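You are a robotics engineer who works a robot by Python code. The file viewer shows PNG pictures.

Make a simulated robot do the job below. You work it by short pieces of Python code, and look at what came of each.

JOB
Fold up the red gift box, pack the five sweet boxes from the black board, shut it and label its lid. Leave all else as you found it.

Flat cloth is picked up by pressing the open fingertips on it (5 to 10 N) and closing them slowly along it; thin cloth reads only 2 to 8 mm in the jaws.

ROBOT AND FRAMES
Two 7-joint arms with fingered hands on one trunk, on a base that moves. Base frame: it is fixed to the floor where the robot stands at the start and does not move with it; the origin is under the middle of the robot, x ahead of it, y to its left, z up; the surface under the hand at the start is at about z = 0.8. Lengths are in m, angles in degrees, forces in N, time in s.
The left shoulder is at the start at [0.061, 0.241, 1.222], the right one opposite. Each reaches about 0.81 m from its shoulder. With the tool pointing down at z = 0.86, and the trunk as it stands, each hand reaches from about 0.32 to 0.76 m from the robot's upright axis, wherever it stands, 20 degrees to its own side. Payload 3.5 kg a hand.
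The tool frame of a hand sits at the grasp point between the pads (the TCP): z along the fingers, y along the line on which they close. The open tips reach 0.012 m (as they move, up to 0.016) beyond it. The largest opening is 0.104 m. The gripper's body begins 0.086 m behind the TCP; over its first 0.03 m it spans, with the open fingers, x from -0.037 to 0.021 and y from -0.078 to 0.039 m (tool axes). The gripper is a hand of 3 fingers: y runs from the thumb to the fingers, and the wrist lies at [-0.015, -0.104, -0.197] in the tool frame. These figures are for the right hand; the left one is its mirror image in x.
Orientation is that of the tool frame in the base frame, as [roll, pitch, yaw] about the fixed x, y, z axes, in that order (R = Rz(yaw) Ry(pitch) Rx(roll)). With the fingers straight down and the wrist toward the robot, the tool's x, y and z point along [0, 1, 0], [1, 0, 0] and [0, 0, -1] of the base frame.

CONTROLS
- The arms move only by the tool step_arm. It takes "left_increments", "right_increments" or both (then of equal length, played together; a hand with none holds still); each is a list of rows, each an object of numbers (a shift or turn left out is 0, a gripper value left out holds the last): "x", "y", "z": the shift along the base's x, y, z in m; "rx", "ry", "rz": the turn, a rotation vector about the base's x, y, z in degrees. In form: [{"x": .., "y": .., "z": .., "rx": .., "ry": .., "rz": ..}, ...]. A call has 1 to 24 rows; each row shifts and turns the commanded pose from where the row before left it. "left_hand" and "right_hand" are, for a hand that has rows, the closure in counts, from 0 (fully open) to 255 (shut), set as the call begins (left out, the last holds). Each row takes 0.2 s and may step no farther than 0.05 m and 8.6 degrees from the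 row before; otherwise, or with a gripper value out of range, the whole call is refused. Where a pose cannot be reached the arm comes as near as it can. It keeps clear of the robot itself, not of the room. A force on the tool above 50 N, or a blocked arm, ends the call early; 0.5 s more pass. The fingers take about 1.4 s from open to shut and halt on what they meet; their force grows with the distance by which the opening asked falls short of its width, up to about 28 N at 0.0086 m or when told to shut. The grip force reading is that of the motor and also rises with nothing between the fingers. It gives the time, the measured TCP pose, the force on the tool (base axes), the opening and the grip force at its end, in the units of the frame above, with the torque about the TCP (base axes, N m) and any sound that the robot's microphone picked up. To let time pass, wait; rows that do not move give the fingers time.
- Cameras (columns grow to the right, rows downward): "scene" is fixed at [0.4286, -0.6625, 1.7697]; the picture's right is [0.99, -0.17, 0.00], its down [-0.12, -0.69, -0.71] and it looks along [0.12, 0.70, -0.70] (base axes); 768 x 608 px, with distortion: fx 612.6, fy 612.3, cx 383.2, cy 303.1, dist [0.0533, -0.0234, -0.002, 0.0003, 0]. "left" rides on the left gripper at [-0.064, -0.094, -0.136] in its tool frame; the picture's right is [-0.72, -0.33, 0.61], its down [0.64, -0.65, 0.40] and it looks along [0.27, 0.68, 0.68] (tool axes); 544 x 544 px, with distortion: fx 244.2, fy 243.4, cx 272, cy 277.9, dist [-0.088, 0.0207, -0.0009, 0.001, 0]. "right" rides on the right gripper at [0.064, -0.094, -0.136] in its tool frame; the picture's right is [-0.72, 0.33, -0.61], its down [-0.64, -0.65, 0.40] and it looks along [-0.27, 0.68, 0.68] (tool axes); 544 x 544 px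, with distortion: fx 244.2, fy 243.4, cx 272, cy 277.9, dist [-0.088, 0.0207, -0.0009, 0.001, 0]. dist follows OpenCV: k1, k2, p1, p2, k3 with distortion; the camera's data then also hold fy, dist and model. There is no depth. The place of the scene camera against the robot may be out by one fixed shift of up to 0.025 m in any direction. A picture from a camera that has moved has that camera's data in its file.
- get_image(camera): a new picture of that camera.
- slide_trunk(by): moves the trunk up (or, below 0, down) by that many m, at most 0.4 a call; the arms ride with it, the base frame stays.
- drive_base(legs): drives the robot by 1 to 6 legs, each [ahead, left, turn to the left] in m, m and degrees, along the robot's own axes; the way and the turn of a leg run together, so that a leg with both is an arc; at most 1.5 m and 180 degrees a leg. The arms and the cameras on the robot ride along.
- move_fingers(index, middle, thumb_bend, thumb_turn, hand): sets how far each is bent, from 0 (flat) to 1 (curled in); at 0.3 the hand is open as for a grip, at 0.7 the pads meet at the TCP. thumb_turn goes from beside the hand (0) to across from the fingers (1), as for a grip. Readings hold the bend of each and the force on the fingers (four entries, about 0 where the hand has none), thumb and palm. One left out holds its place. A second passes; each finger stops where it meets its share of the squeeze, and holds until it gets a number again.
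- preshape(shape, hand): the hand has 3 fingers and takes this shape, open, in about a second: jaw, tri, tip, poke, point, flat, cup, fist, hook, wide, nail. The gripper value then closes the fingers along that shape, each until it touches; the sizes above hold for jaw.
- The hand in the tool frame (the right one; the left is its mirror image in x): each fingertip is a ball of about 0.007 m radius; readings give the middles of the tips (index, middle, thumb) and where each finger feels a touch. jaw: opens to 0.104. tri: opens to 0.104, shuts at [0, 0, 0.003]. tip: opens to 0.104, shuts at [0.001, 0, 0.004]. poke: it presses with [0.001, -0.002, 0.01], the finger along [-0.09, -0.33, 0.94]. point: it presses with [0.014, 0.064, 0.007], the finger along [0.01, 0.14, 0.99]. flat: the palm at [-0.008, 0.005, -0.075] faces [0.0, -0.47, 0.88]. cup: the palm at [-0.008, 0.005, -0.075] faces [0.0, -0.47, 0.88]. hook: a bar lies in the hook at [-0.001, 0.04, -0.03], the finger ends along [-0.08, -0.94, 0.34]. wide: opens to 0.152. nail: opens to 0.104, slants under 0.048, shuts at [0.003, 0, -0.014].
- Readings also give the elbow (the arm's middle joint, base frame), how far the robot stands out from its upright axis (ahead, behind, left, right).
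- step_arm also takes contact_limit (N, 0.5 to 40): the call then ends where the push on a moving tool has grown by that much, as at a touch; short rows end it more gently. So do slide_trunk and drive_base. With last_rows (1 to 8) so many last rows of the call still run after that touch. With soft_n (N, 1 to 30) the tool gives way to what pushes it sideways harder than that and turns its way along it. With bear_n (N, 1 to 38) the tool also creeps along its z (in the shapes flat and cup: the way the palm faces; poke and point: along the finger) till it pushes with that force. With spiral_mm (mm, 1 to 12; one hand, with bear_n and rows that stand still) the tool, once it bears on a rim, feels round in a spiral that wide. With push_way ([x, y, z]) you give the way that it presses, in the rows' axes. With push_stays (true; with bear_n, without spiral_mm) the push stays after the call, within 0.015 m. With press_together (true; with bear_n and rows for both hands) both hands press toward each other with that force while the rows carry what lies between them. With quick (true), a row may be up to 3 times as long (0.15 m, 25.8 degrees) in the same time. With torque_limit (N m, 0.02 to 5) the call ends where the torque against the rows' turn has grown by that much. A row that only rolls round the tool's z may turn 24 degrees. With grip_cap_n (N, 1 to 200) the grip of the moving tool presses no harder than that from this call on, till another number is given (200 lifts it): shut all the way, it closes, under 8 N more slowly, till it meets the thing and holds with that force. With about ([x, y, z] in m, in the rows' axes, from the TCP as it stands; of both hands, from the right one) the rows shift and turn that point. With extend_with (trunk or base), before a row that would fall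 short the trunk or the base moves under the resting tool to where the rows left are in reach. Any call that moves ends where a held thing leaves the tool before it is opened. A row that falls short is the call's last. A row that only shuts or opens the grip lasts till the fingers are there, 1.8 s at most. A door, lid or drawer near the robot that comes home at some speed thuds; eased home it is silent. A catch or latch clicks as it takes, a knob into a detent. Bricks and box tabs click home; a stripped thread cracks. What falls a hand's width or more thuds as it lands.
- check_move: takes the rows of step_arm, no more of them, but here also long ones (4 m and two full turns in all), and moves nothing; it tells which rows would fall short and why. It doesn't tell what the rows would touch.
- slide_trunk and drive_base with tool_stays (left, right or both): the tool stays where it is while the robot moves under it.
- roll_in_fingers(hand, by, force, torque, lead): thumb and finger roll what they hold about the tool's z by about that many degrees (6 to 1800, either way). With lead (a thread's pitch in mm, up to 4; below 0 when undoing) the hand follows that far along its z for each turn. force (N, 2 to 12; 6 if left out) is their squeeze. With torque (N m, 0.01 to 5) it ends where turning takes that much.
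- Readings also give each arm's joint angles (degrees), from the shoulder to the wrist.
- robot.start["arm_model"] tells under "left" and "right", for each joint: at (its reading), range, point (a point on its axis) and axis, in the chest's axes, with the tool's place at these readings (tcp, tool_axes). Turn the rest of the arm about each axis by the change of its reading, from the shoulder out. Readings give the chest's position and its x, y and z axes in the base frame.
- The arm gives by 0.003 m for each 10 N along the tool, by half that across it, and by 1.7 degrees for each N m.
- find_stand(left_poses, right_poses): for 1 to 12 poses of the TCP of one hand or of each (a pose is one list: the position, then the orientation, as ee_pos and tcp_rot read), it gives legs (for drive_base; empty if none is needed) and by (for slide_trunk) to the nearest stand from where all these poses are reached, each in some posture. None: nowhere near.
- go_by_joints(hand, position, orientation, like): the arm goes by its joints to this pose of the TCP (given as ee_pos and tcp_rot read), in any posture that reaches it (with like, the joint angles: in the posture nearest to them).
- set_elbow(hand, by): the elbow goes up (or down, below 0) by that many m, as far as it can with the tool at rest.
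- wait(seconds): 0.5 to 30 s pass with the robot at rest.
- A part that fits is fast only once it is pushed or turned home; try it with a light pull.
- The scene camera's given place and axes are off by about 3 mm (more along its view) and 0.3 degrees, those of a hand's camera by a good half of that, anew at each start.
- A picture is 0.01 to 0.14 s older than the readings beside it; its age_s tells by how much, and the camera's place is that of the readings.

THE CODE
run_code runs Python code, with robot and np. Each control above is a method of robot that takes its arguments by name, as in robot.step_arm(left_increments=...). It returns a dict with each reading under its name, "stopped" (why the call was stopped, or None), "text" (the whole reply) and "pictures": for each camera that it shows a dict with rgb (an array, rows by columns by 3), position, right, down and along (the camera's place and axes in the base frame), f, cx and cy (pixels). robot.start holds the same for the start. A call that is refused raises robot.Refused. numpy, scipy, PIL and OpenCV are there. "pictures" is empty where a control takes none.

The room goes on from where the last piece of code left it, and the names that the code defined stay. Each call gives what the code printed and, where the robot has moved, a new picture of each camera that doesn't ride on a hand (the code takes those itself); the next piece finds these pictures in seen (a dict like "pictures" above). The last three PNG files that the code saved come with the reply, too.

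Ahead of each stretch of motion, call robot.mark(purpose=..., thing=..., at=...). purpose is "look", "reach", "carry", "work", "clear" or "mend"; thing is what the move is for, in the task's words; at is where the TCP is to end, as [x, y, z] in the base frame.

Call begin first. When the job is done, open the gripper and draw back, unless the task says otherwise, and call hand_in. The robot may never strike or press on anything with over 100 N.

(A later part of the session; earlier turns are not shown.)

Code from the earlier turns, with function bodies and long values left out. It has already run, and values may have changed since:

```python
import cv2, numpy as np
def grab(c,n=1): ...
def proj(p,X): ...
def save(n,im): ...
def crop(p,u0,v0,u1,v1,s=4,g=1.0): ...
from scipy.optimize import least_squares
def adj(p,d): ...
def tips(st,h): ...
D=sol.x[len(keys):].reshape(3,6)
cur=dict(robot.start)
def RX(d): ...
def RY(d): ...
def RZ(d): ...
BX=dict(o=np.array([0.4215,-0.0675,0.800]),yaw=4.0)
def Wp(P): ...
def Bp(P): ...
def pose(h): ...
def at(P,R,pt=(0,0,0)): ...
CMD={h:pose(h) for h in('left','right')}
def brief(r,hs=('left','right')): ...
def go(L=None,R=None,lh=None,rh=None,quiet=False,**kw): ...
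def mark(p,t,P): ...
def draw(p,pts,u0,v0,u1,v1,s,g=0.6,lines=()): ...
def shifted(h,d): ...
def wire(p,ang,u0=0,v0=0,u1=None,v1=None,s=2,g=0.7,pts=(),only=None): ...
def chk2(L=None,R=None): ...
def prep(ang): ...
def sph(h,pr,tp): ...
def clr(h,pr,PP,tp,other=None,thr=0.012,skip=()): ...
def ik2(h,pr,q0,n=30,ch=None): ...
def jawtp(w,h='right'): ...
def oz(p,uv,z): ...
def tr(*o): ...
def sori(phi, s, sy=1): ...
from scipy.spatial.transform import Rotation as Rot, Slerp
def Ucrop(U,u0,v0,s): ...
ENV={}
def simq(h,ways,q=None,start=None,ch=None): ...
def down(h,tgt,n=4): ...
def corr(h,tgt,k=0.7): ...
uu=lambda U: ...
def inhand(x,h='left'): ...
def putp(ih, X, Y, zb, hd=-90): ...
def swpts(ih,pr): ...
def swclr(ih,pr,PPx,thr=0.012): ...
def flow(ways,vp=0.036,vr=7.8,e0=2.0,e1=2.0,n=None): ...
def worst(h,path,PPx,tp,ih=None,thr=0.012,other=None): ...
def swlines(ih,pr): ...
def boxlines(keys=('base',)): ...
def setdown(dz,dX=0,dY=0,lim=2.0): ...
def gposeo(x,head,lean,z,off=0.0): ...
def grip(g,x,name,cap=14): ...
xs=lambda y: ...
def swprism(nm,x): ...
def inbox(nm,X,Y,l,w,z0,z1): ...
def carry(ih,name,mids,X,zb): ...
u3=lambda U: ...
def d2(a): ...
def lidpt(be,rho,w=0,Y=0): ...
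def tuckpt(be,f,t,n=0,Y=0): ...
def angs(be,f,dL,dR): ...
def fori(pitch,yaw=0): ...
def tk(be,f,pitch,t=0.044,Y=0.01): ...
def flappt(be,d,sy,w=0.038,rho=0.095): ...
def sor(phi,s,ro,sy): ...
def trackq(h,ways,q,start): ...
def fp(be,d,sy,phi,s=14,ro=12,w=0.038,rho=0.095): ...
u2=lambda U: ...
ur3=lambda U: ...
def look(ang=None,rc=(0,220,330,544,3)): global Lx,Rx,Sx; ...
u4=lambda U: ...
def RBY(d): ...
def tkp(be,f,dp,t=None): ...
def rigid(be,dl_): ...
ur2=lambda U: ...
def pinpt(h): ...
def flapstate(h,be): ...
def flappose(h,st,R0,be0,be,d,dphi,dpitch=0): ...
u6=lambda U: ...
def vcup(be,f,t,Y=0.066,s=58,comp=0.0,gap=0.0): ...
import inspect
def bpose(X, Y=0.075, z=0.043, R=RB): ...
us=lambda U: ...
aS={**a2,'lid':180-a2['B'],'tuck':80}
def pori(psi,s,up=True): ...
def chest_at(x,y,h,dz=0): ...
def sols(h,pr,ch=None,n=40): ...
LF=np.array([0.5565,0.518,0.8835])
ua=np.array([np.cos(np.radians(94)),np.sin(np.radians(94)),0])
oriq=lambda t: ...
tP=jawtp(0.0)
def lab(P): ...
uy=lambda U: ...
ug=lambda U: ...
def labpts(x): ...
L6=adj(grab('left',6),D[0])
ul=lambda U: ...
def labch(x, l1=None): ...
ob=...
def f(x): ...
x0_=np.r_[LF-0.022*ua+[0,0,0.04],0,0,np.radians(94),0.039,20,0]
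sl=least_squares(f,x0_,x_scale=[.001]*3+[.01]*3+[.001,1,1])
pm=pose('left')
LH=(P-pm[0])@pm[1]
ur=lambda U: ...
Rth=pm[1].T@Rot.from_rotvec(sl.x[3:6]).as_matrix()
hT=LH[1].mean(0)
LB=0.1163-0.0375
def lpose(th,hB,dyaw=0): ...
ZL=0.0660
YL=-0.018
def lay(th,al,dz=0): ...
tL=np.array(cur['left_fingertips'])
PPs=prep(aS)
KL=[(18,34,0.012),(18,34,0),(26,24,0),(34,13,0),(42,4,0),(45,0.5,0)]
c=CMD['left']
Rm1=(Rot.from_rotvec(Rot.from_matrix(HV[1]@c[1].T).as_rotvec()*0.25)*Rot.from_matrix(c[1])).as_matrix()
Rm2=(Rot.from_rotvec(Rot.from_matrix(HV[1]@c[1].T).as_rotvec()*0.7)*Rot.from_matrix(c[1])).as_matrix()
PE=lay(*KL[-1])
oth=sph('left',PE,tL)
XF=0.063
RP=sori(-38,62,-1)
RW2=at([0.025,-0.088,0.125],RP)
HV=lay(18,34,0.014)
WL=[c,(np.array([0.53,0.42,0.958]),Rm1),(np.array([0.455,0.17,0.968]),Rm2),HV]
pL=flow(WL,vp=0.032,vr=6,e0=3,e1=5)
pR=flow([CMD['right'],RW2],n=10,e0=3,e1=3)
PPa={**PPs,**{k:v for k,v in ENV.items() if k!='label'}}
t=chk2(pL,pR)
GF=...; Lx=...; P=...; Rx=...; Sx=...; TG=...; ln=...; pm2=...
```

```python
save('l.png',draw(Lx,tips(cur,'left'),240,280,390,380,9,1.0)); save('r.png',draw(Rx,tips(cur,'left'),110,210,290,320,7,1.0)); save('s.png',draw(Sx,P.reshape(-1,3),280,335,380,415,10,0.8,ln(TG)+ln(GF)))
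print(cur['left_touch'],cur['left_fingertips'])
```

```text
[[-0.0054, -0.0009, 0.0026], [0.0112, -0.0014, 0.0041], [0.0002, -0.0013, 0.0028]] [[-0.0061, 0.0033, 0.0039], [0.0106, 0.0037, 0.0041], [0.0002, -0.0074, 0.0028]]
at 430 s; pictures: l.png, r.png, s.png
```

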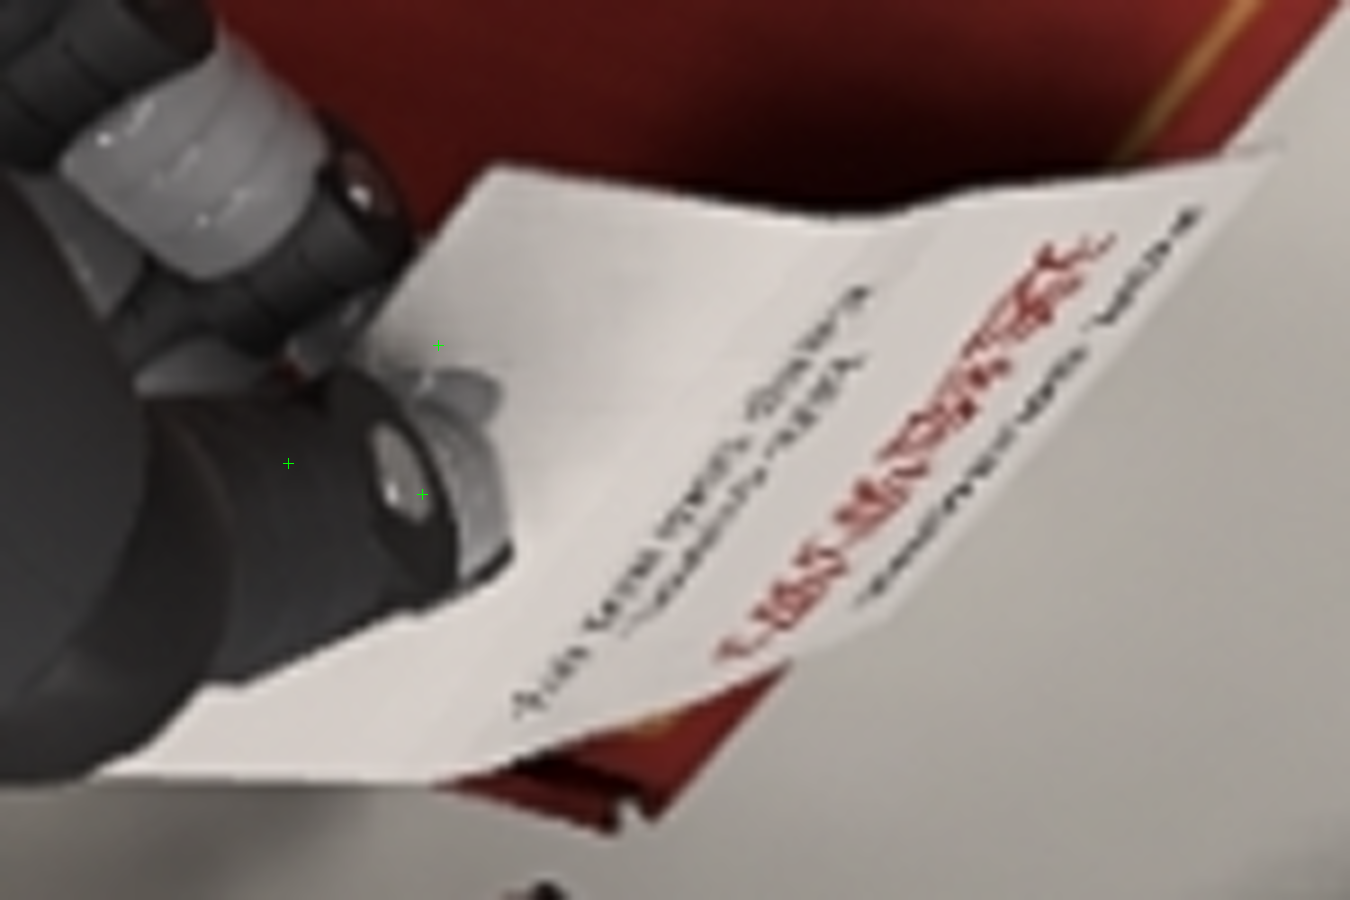

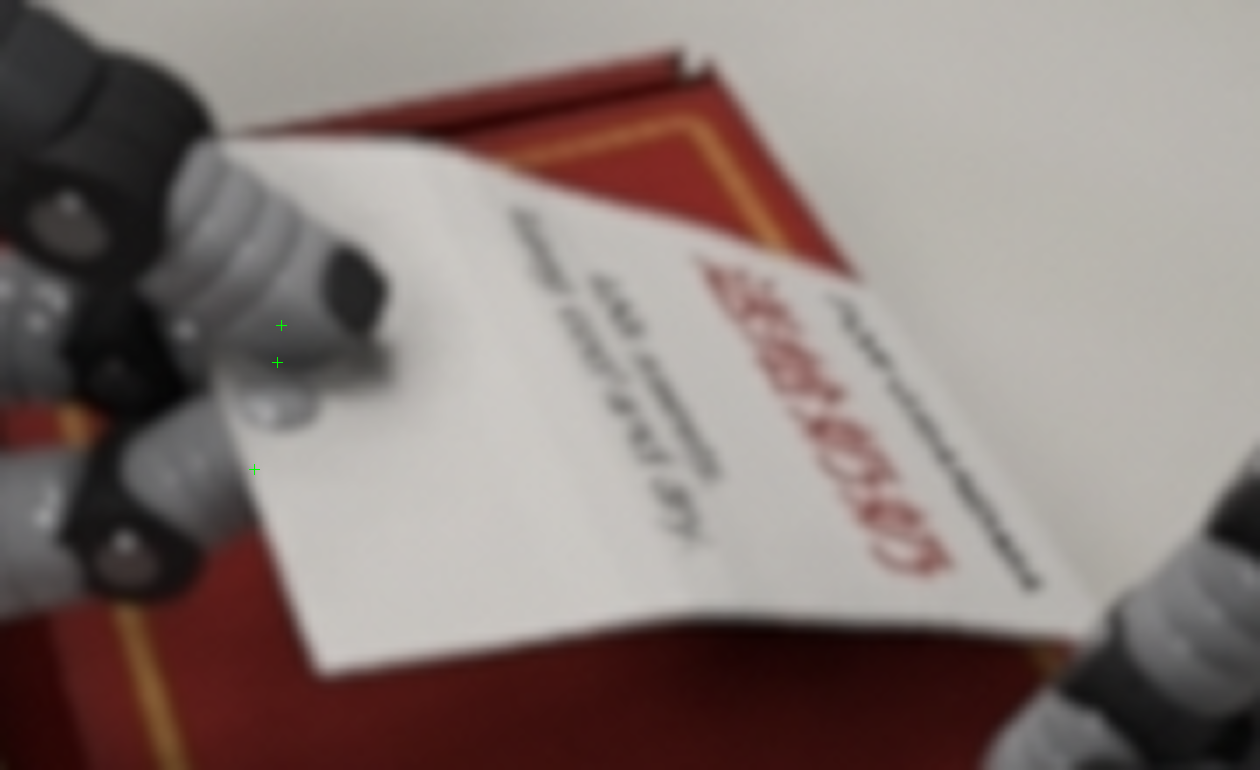

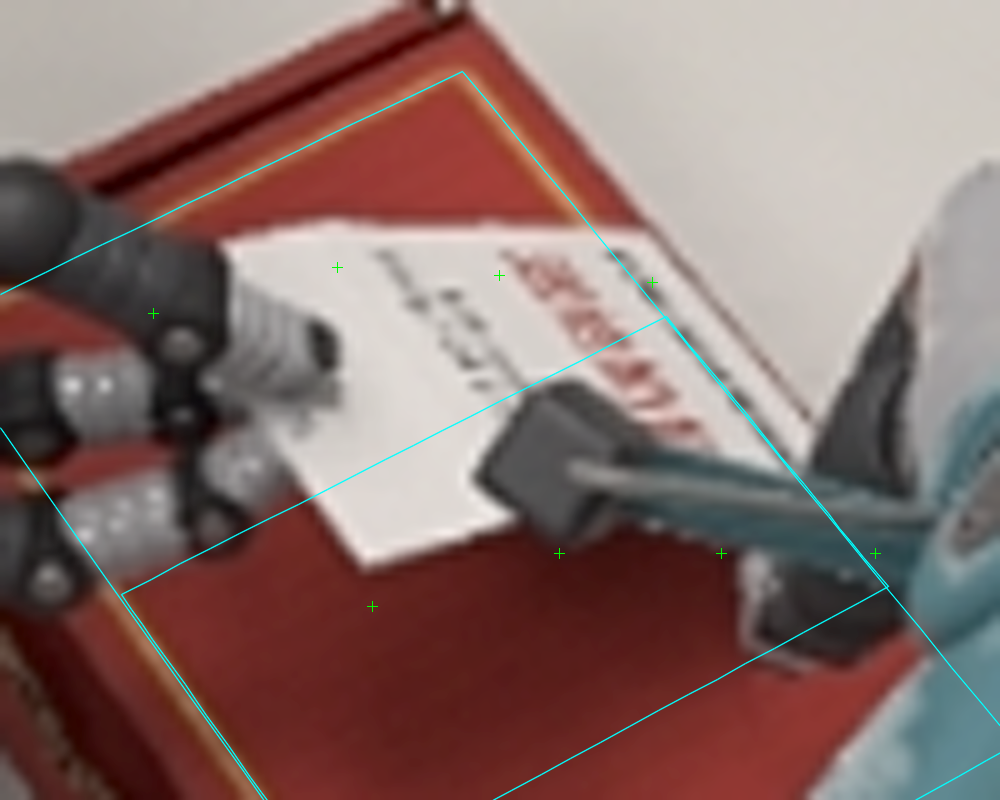

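```python
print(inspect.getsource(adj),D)
ul=lambda U:Ucrop(U,240,280,9); ur=lambda U:Ucrop(U,110,210,7); us=lambda U:Ucrop(U,280,335,10)
ob=[(Lx,(0,0),ul((494,162))),(Lx,(1,0),ul((855,216))),(Lx,(3,0),ul((1288,148))),(Lx,(0,1),ul((85,775))),(Lx,(1,1),ul((450,786))),(Lx,(3,1),ul((888,620))),
(Rx,(0,1),ur((320,678))),(Rx,(1,1),ur((700,615))),(Rx,(1,0),ur((435,138))),(Rx,(3,0),ur((868,282))),(Sx,(0,1),us((365,571))),(Sx,(1,0),us((335,219))),(Sx,(3,0),us((650,230)))]
def f(x):
    P=labch(x); return np.r_[np.concatenate([(proj(c_,P[i])-uv)*(1.5 if c_ is Sx else 1) for c_,i,uv in ob]),x[8]*0.1]
x0_=np.r_[P[0].mean(0),Rot.from_matrix(pm2[1]@Rth).as_rotvec(),0.0375,16,0]
sl=least_squares(f,x0_,x_scale=[.001]*3+[.01]*3+[.001,1,1],loss='soft_l1'); print(sl.x.round(4),sl.fun.round(1))
P2=labch(sl.x); print([[Bp(p).round(4).tolist() for p in row] for row in P2]); print([[Bp(p).round(4).tolist() for p in row] for row in P])
print((Rot.from_matrix(RZ(-BX['yaw']))*Rot.from_rotvec(sl.x[3:6])).as_euler('xyz',degrees=True))
print(((P2-pm2[0])@pm2[1]).round(4))
# gold frame from the same three cameras
print(Bp(tr((Lx,Ucrop((817,366),150,100,3)),(Rx,ur((692,120))),(Sx,us((462,72))))).round(4), Bp(tr((Lx,Ucrop((470,180),150,100,3)),(Rx,Ucrop((247,358),30,130,3)))).round(4), Bp(oz(Rx,Ucrop((412,860),30,130,3),0.8665)).round(4))
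```

```text
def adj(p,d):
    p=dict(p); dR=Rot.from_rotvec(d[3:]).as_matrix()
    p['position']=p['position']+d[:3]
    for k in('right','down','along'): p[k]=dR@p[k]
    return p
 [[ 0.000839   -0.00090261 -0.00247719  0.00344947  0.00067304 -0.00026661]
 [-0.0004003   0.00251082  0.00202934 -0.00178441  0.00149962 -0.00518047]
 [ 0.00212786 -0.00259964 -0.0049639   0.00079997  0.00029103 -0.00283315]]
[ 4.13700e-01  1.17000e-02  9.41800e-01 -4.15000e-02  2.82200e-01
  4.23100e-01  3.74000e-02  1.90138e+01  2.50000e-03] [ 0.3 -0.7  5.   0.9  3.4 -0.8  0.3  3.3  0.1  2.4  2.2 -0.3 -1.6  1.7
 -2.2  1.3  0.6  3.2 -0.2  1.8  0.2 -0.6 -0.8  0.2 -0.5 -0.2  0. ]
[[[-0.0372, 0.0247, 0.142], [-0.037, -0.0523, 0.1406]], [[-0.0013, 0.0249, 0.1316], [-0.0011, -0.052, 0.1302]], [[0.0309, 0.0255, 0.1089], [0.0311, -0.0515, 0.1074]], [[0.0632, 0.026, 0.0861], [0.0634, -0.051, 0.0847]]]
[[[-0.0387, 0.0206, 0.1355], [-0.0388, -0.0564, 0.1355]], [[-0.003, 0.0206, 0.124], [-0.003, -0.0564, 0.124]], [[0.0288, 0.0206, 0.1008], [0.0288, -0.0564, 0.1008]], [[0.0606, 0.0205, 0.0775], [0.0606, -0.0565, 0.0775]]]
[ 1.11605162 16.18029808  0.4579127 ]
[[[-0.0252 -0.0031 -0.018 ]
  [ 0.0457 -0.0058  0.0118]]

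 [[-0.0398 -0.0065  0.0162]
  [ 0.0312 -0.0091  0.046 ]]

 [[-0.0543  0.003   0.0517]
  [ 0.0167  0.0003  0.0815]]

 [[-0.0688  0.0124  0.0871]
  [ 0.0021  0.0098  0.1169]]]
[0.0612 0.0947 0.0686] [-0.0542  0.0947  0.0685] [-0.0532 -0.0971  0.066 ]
at 430 s; pictures: none, as the robot has not moved
```

```python
LH=(P2-[0,0,0.0025]-pm2[0])@pm2[1]; hT=LH[1].mean(0); Rth=pm2[1].T@Rot.from_rotvec(sl.x[3:6]).as_matrix()
ZL=0.0675; XF=0.0618; YL=-0.019
tL=np.array(cur['left_fingertips']); tP=np.array(cur['right_fingertips'])
KL=[(16.5,35,0.004),(19,32,0),(26,22,0),(33,12,0),(39,4,0),(41,0.5,0)]
WL=[CMD['left']]+[lay(*k) for k in KL]
for k,p in zip(KL,WL[1:]): print(k,Bp(p[0]).round(3),clr('left',p,PPs,tL,None,0.012))
pL=flow(WL,vp=0.007,vr=3,e0=2,e1=2)
RH=at([0.03,YL,0.089],RP,tP[1])
pR=[CMD['right']]*4+flow([CMD['right'],at([0.03,-0.05,0.108],RP,tP[1]),RH],n=len(pL)-4,e0=2,e1=2); print(len(pL))
for i,(a_,b_) in enumerate(zip(pL,pR)):
    hz=Bp(a_[0]+a_[1]@hT); m_=Bp(b_[0]+b_[1]@tP[1]); zl=ZL+(hz[2]-ZL)*(XF-m_[0])/(XF-hz[0]) if i>2 else 0.11
    print(i,hz.round(3),m_.round(3),round(m_[2]-0.007-zl,3),{k:v for k,v in clr('right',b_,{},tP,sph('left',a_,tL),0.025).items()})
t=chk2(pL,pR); print(t)
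if 'every row is in reach' in t:
    mark('carry','label, laid on the lid',WL[-1][0])
    r=go(L=pL,R=pR)
    Lx=adj(grab('left',2),D[0]); Sx=adj(grab('scene',2),D[2]); Rx=adj(grab('right',2),D[1])
    TG=[Wp([x,y,0.0685]) for x,y in [(XF-0.1163,YL+0.0385),(XF,YL+0.0385),(XF,YL-0.0385),(XF-0.1163,YL-0.0385)]]
    save('l.png',draw(Lx,[],150,150,500,500,3,0.8,ln(TG))); save('r.png',draw(Rx,[],30,130,360,460,3,0.8,ln(TG)))
```

```text
(16.5, 35, 0.004) [-0.034 -0.011  0.123] {}
(19, 32, 0) [-0.036 -0.011  0.117] {}
(26, 22, 0) [-0.041 -0.011  0.109] {}
(33, 12, 0) [-0.043 -0.011  0.099] {}
(39, 4, 0) [-0.043 -0.011  0.091] {'idx-lid': 12}
(41, 0.5, 0) [-0.042 -0.011  0.087] {'idx-lid': 8, 'mid-lid': 12}
13
0 [-0.001 -0.015  0.127] [ 0.031 -0.093  0.117] 0.0 {}
1 [-0.002 -0.017  0.123] [ 0.031 -0.093  0.117] 0.0 {}
2 [-0.003 -0.019  0.117] [ 0.031 -0.093  0.117] 0.0 {}
3 [-0.005 -0.019  0.11 ] [ 0.031 -0.093  0.117] 0.023 {}
4 [-0.007 -0.019  0.104] [ 0.031 -0.09   0.117] 0.026 {}
5 [-0.01  -0.019  0.1  ] [ 0.031 -0.082  0.116] 0.028 {}
6 [-0.012 -0.019  0.095] [ 0.03  -0.07   0.114] 0.028 {}
7 [-0.014 -0.019  0.09 ] [ 0.03  -0.059  0.111] 0.027 {}
8 [-0.015 -0.019  0.085] [ 0.03  -0.048  0.107] 0.026 {}
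9 [-0.016 -0.019  0.08 ] [ 0.03  -0.038  0.102] 0.023 {}
10 [-0.017 -0.019  0.075] [ 0.03  -0.028  0.096] 0.019 {}
11 [-0.017 -0.019  0.07 ] [ 0.03  -0.021  0.091] 0.015 {}
12 [-0.017 -0.019  0.068] [ 0.03  -0.019  0.089] 0.014 {}
every row is in reach
left fingertips at the last pose, as now bent (base frame): [[0.408, 0.017, 0.882], [0.409, 0.0, 0.885], [0.414, 0.014, 0.891]]
right fingertips at the last pose, as now bent (base frame): [[0.469, 0.042, 0.895], [0.478, 0.034, 0.889], [0.468, 0.032, 0.895]]
left joints allow a turn about the tool's z of: [170.0, -130.0] | right joints allow a turn about the tool's z of: [140.0, -60.0]
L B [-0.0435 -0.0113  0.0873] rot [-134.2, -14.6, -83.0] F [-0.4, 0.4, -0.2] w 0.0 gf 16.0 ff [8.7, 4.6, 0.0, 0.1, 13.5, 0.1] q [  88   12 -106  104 -112   61   94]
   tipsB [[-0.0416, -0.007, 0.0808], [-0.0466, -0.0225, 0.0846], [-0.0364, -0.0128, 0.0906]] bend [0.7, 0.71, 0.7, 1.0] cmd-meas [ 0.0007  0.0011 -0.0001]
R B [ 0.0254 -0.0141  0.0975] rot [-179.6, -27.8, 151.8] F [0.0, -0.8, -0.3] w 0.0001 gf 16.2 ff [0.1, 0.1, 0.1, 0.0, 0.0, 0.0] q [ 67  30 -74  82  94 -51  -2]
   tipsB [[0.0262, -0.0085, 0.0949], [0.0314, -0.0194, 0.0899], [0.0217, -0.0184, 0.0949]] bend [0.7, 0.72, 0.71, 1.0] cmd-meas [-0.0015 -0.0003 -0.0009]
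at 433 s; pictures: scene, l.png, r.png
```

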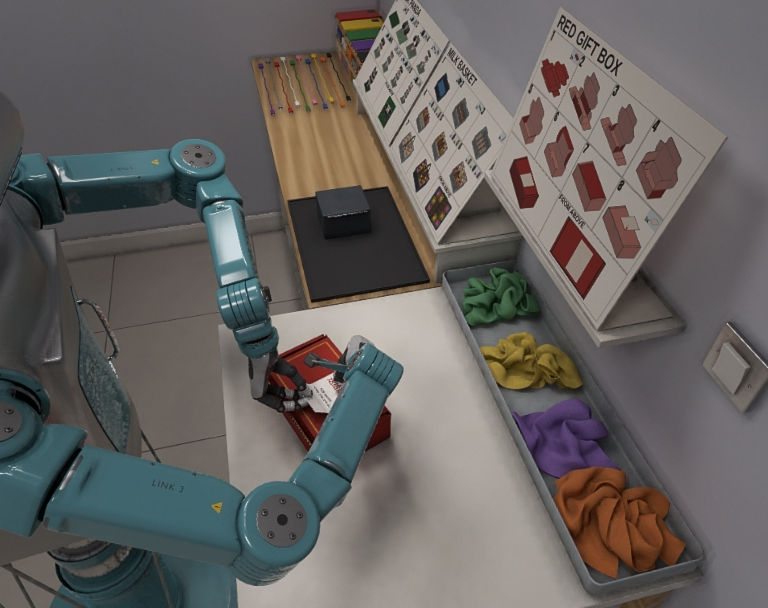

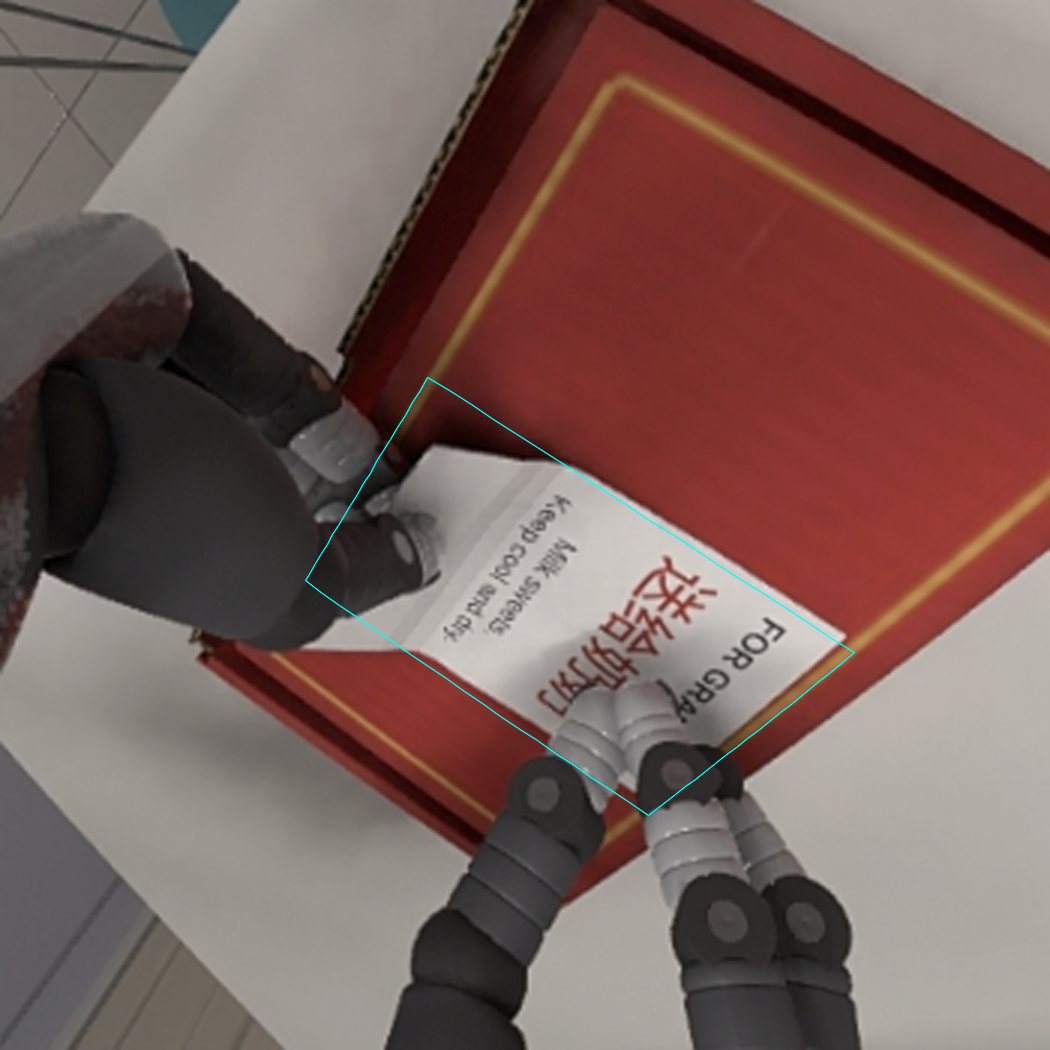

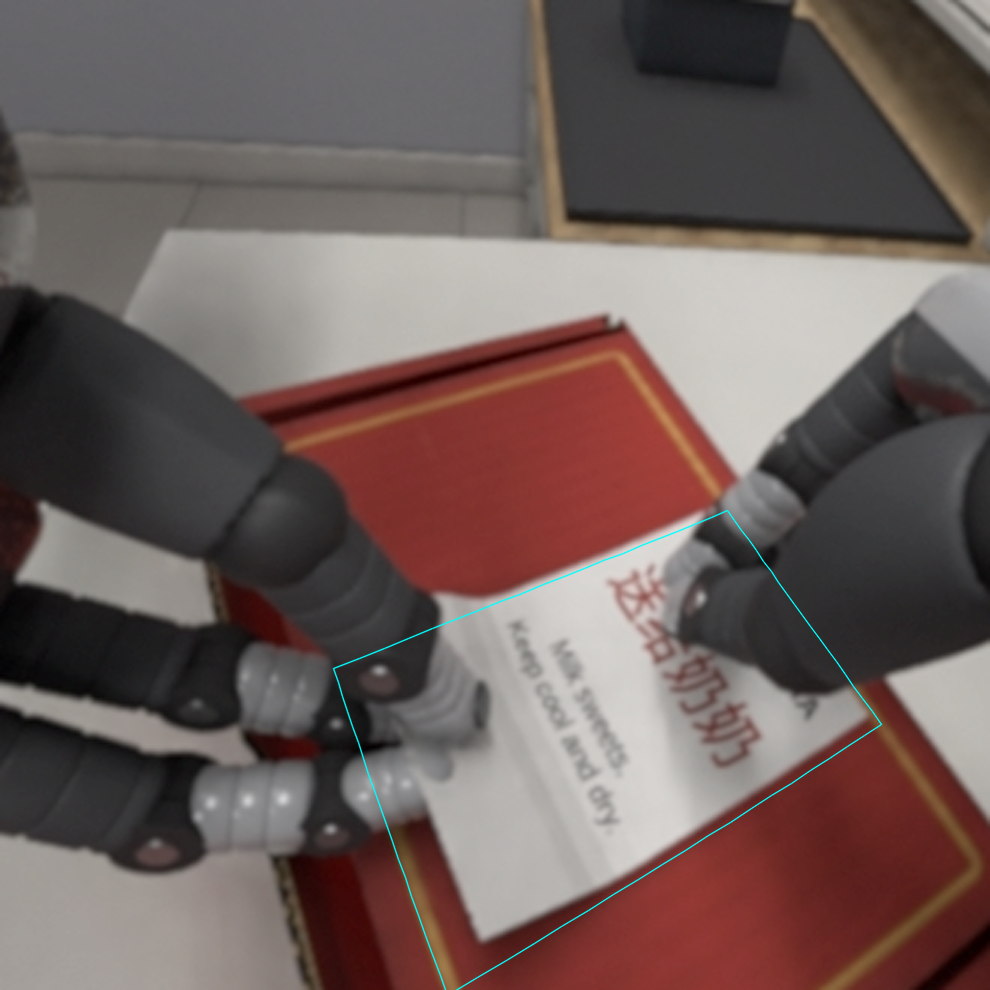

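```python
P1=at([0.025,YL,0.066],RP,tP[1])
mark('work','label, pressed onto the lid',P1[0])
r=go(R=flow([CMD['right'],P1],vp=0.004,e0=1,e1=1),contact_limit=7); brief(r,['left'])
Lx=adj(grab('left',2),D[0]); Rx=adj(grab('right',2),D[1])
save('l.png',draw(Lx,[],150,150,500,500,3,0.8,ln(TG))); save('r.png',draw(Rx,[],30,130,360,460,3,0.8,ln(TG)))
```

```text
STOP: stopped in row 7 (right hand): the force on the tool changed by as much as was asked; the commanded pose now lies on the row's line, as far along as the tool got
right joints allow a turn about the tool's z of: [140.0, -50.0] | stopped in row 7 (right hand): the force on the tool changed by as much as was asked; the commanded pose now lies on the row's line, as far along as the tool got
R B [ 0.0213 -0.0124  0.0818] rot [-179.6, -27.8, 151.8] F [0.0, 0.3, 2.3] w 0.0001 gf 15.6 ff [0.0, 0.0, 0.0, 0.0, 0.0, 0.0] q [ 65  29 -74  81  93 -50  -4]
   tipsB [[0.0222, -0.0067, 0.0792], [0.0264, -0.0193, 0.0753], [0.0176, -0.0167, 0.0792]] bend [0.7, 0.72, 0.71, 1.0] cmd-meas [0. 0. 0.]
STOP: stopped in row 7 (right hand): the force on the tool changed by as much as was asked; the commanded pose now lies on the row's line, as far along as the tool got
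right joints allow a turn about the tool's z of: [140.0, -50.0] | stopped in row 7 (right hand): the force on the tool changed by as much as was asked; the commanded pose now lies on the row's line, as far along as the tool got
L B [-0.0433 -0.0114  0.0871] rot [-134.2, -14.6, -83.0] F [0.4, 0.3, -1.2] w 0.0 gf 16.1 ff [8.8, 4.5, 0.0, 0.0, 13.2, 0.0] q [  88   12 -106  104 -112   61   94]
   tipsB [[-0.0415, -0.0071, 0.0806], [-0.0464, -0.0226, 0.0844], [-0.0362, -0.0128, 0.0904]] bend [0.7, 0.71, 0.7, 1.0] cmd-meas [0.0005 0.0011 0.0001]
at 435 s; pictures: scene, l.png, r.png
```

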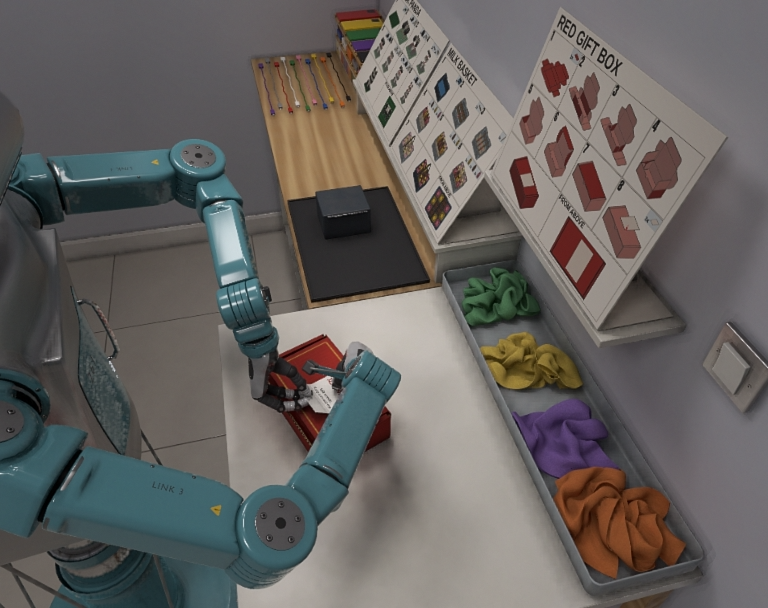

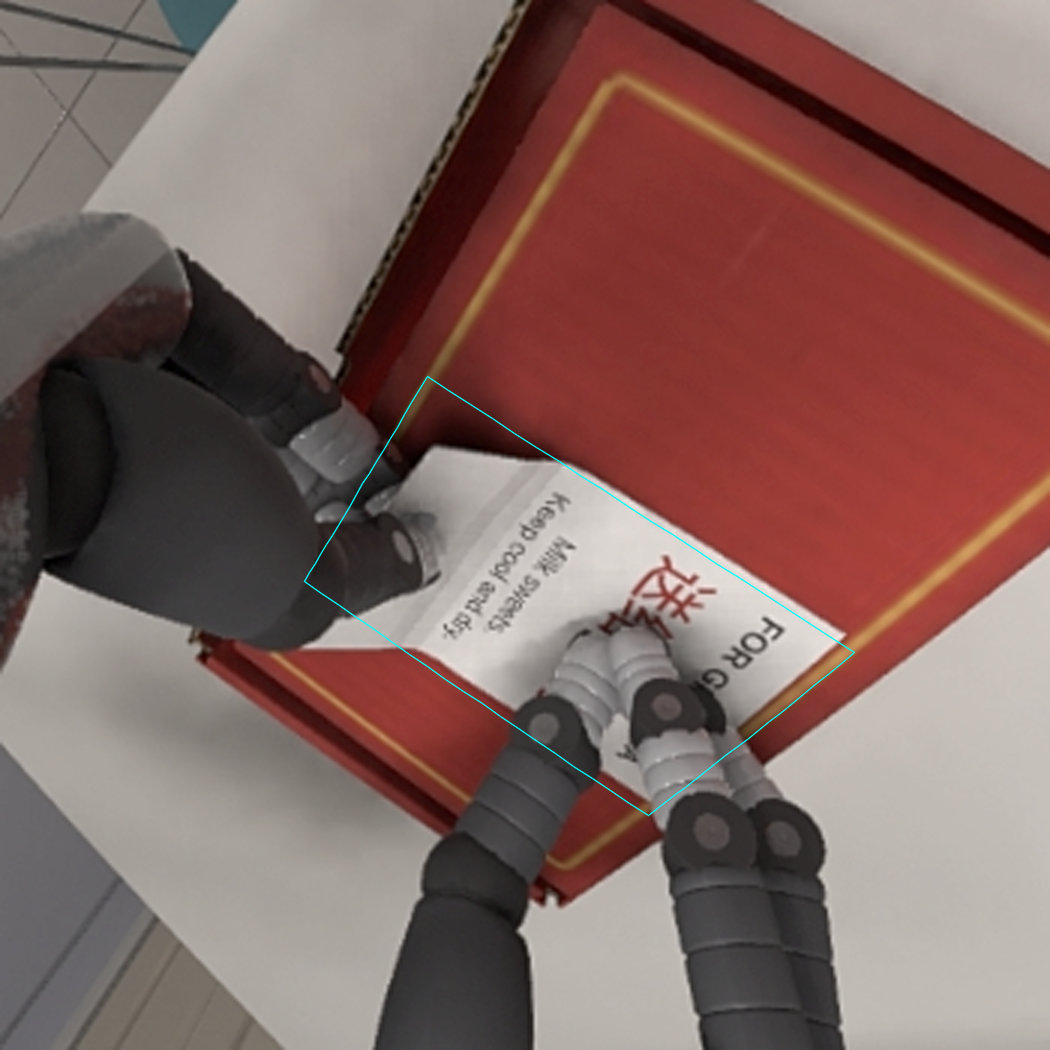

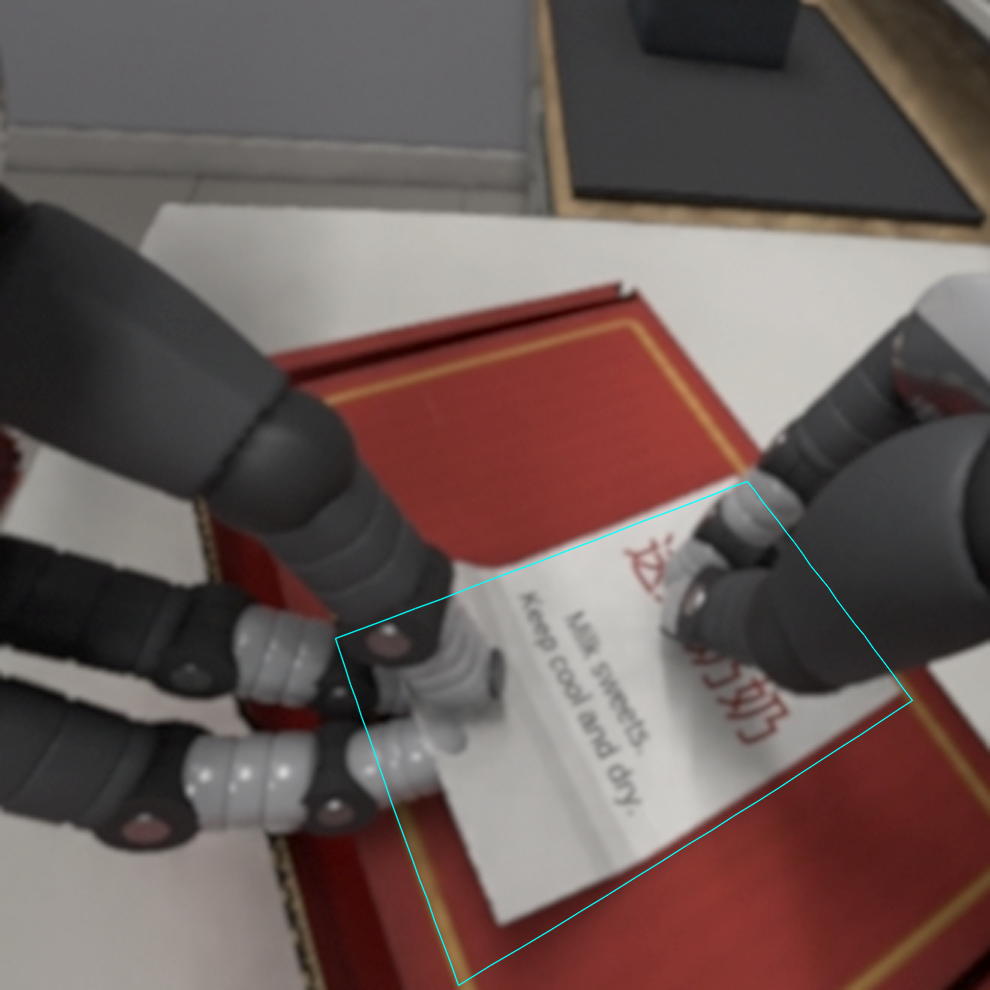

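```python
P2_=shifted('right',[0,0,-0.0055])
mark('work','label, pressed onto the lid',P2_[0])
r=go(R=flow([CMD['right'],P2_],n=3,e0=1,e1=1.5))
print(cur['right_touch'])
c=CMD['left']; dT=RZ(BX['yaw'])@np.array([-np.cos(np.radians(41)),0,np.sin(np.radians(41))])
LO=at([-0.115,0.13,0.15],RZ(22)@c[1])
WL=[c,(c[0]+0.012*dT+[0,0,0.002],c[1]),(c[0]+0.035*dT+[0,0,0.003],c[1]),at([-0.098,0.04,0.135],RZ(6)@c[1]),LO]
pL=[c]+flow(WL,vp=0.022,vr=5,e0=4,e1=3); print(len(pL))
print(worst('left',pL,PPs,jawtp(0.012,'left'),thr=0.015,other=sph('right',CMD['right'],tP)))
t=chk2(pL); print(t)
if 'every row is in reach' in t and cur['right_wrist_force'][2]>3:
    mark('clear','label',LO[0])
    r=go(L=pL,lh=255*(1-0.012/0.152)); brief(r,['right'])
    Lx=adj(grab('left',2),D[0]); Rx=adj(grab('right',2),D[1])
    save('l.png',draw(Lx,[],150,150,544,544,3,0.8,ln(TG))); save('r.png',draw(Rx,[],30,130,360,460,3,0.8,ln(TG)))
```

```text
right joints allow a turn about the tool's z of: [140.0, -50.0]
R B [ 0.0225 -0.013   0.0818] rot [-180.0, -27.8, 152.1] F [0.5, 2.2, 8.5] w 0.0001 gf 15.9 ff [0.0, 14.6, 0.0, 0.0, 0.1, 0.0] q [ 64  29 -73  81  93 -50  -4]
   tipsB [[0.023, -0.0081, 0.0789], [0.0272, -0.021, 0.0749], [0.0188, -0.0172, 0.0792]] bend [0.7, 0.72, 0.71, 1.0] cmd-meas [-0.0013  0.     -0.0055]
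[None, [-0.0126, -0.0034, 0.0056], None]
14
{'idxP-F': (14, 0), 'idx-F': (8, 0), 'mid-F': (7, 0), 'idx-lid': (1, 0), 'mid-lid': (5, 0), 'idx-tuck': (4, 0), 'mid-tuck': (6, 0)}
every row is in reach
left fingertips at the last pose, as now bent (base frame): [[0.283, 0.115, 0.945], [0.29, 0.1, 0.948], [0.289, 0.114, 0.955]]
left joints allow a turn about the tool's z of: [60.0, 0.0]
L B [-0.1163  0.1291  0.1501] rot [-133.9, -14.8, -61.1] F [0.4, -1.0, 0.6] w 0.012 gf 0.1 ff [0.7, 0.0, 0.0, 0.0, 0.0, 0.1] q [  93   30 -104  143 -121   78  134]
   tipsB [[-0.1227, 0.1318, 0.1375], [-0.1211, 0.1146, 0.1413], [-0.1045, 0.1328, 0.1577]] bend [0.65, 0.66, 0.65, 1.0] cmd-meas [ 0.0008  0.0013 -0.0001]
left joints allow a turn about the tool's z of: [60.0, 0.0]
R B [ 0.0222 -0.0124  0.0819] rot [-179.9, -27.8, 152.1] F [-1.3, 0.7, 8.4] w 0.0001 gf 15.4 ff [0.0, 14.0, 0.0, 0.1, 0.0, 0.1] q [ 65  29 -73  81  93 -50  -4]
   tipsB [[0.0227, -0.0076, 0.079], [0.0259, -0.0227, 0.0773], [0.0174, -0.0155, 0.0797]] bend [0.7, 0.73, 0.7, 1.0] cmd-meas [-0.0008 -0.0004 -0.0056]
at 440 s; pictures: scene, l.png, r.png
```

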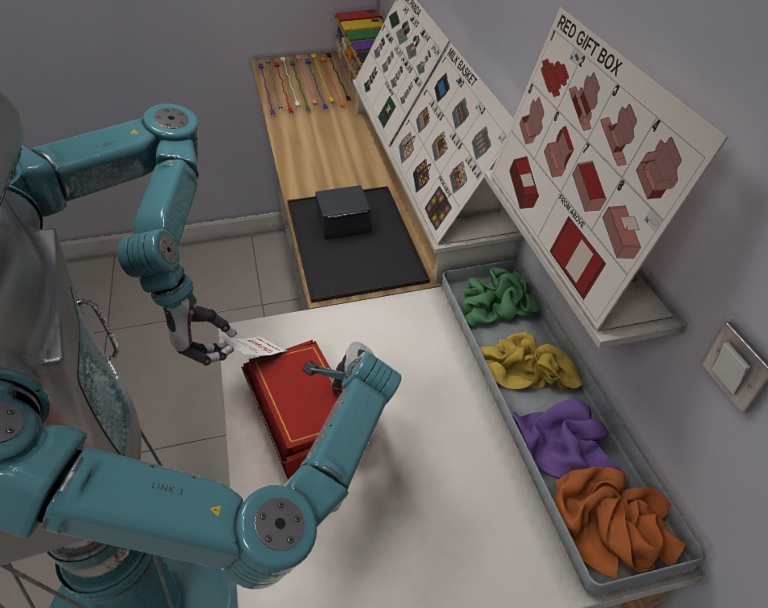

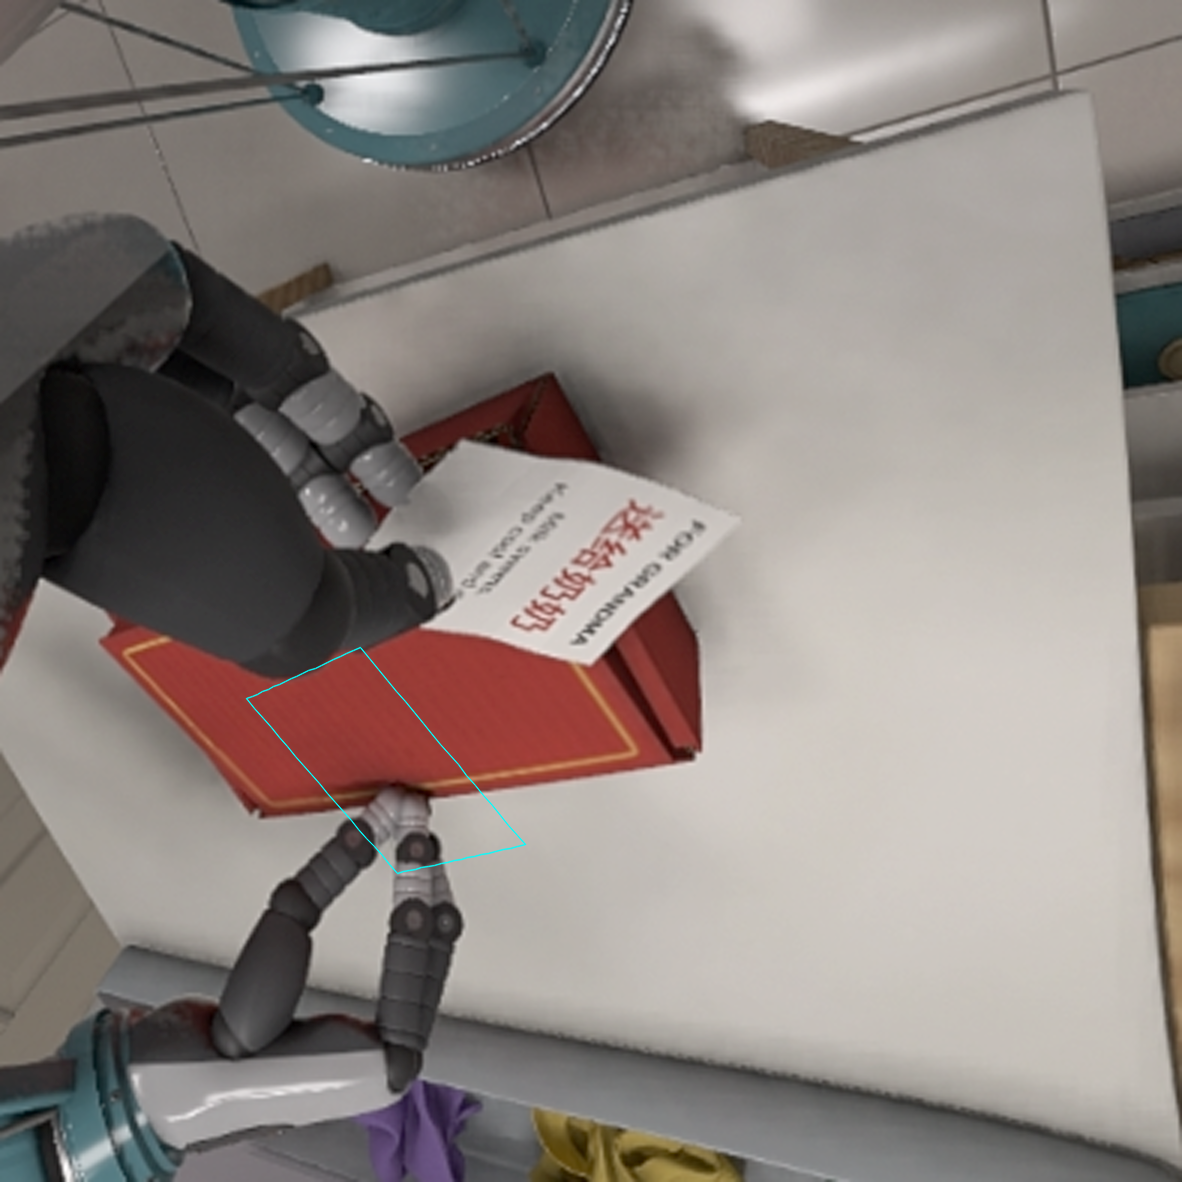

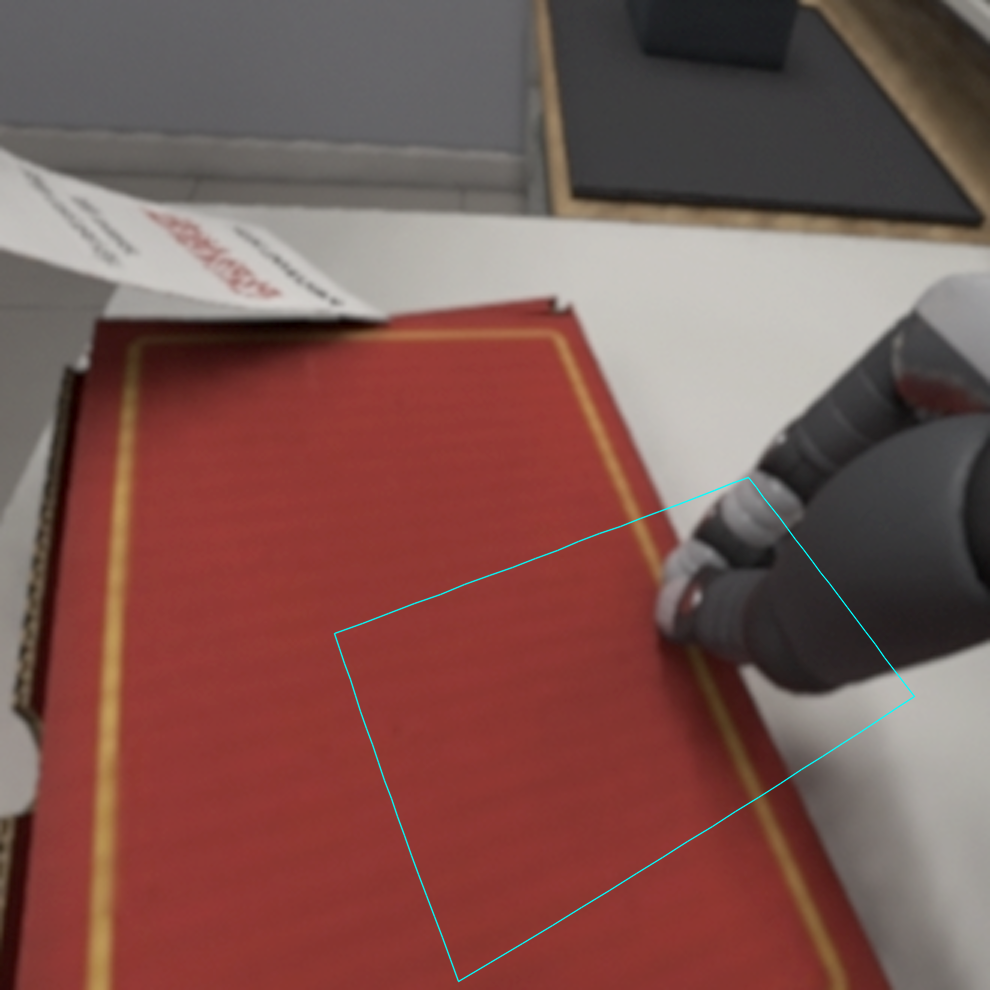

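```python
print(r['text'])
Sx=adj(grab('scene',4),D[2]); Lx=adj(grab('left',3),D[0]); Rx=adj(grab('right',3),D[1])
save('s.png',crop(Sx,165,290,395,490,5,0.8)); save('l.png',draw(Lx,tips(cur,'left'),230,260,410,390,7,0.9)); save('r.png',crop(Rx,0,100,360,544,3,0.8))
```

```text
time_s: 439.7
left_ee_pos: [0.2831, 0.1098, 0.9506]
left_tcp_rot: [-133.9, -14.8, -61.1]
left_wrist_force: [0.4, -1.0, 0.6]
left_wrist_torque: [-0.05, -0.01, -0.02]
left_width: 0.012
left_finger_force: 0.1
left_shape: wide
left_bend: [0.65, 0.66, 0.65, 1.0]
left_finger forces: [0.7, 0.0, 0.0, 0.0, 0.0, 0.1]
left_fingertips: [[-0.0063, 0.0125, 0.0034], [0.0113, 0.0129, 0.004], [-0.0007, -0.0141, 0.0031]]
left_touch: [[-0.0043, 0.0072, 0.0042], -, -]
left_joint angles: [93.3, 29.9, -103.6, 142.6, -120.6, 78.1, 133.9]
left_elbow: [0.2304, 0.3829, 1.2016]
right_ee_pos: [0.4673, 0.0372, 0.8824]
right_tcp_rot: [-179.9, -27.8, 152.1]
right_wrist_force: [-1.3, 0.7, 8.4]
right_wrist_torque: [-0.1, -0.01, -0.06]
right_width: 0.0001
right_finger_force: 15.4
right_shape: jaw
right_bend: [0.7, 0.73, 0.7, 1.0]
right_finger forces: [0.0, 14.0, 0.0, 0.1, 0.0, 0.1]
right_fingertips: [[0.0017, 0.0034, 0.0042], [-0.0113, -0.0034, -0.0008], [-0.0006, -0.0057, 0.0022]]
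right_touch: [-, [-0.0103, -0.0048, 0.0052], -]
right_joint angles: [64.7, 29.3, -73.4, 80.6, 93.3, -49.7, -4.0]
right_elbow: [0.356, -0.3326, 1.0831]
left joints allow a turn about the tool's z of: [60.0, 0.0]
trunk travel left (down, up): [-0.32, 0.434]
robot x, y, heading: [-0.0133, -0.0428, 12.8]
stands out: [0.563, 0.24, 0.434, 0.437]
chest position: [0.0232, -0.0355, 1.225]
chest axes: [[0.9694, 0.2186, -0.1118], [-0.22, 0.9755, -0.0001], [0.109, 0.0247, 0.9937]]
at 440 s; pictures: s.png, l.png, r.png
```

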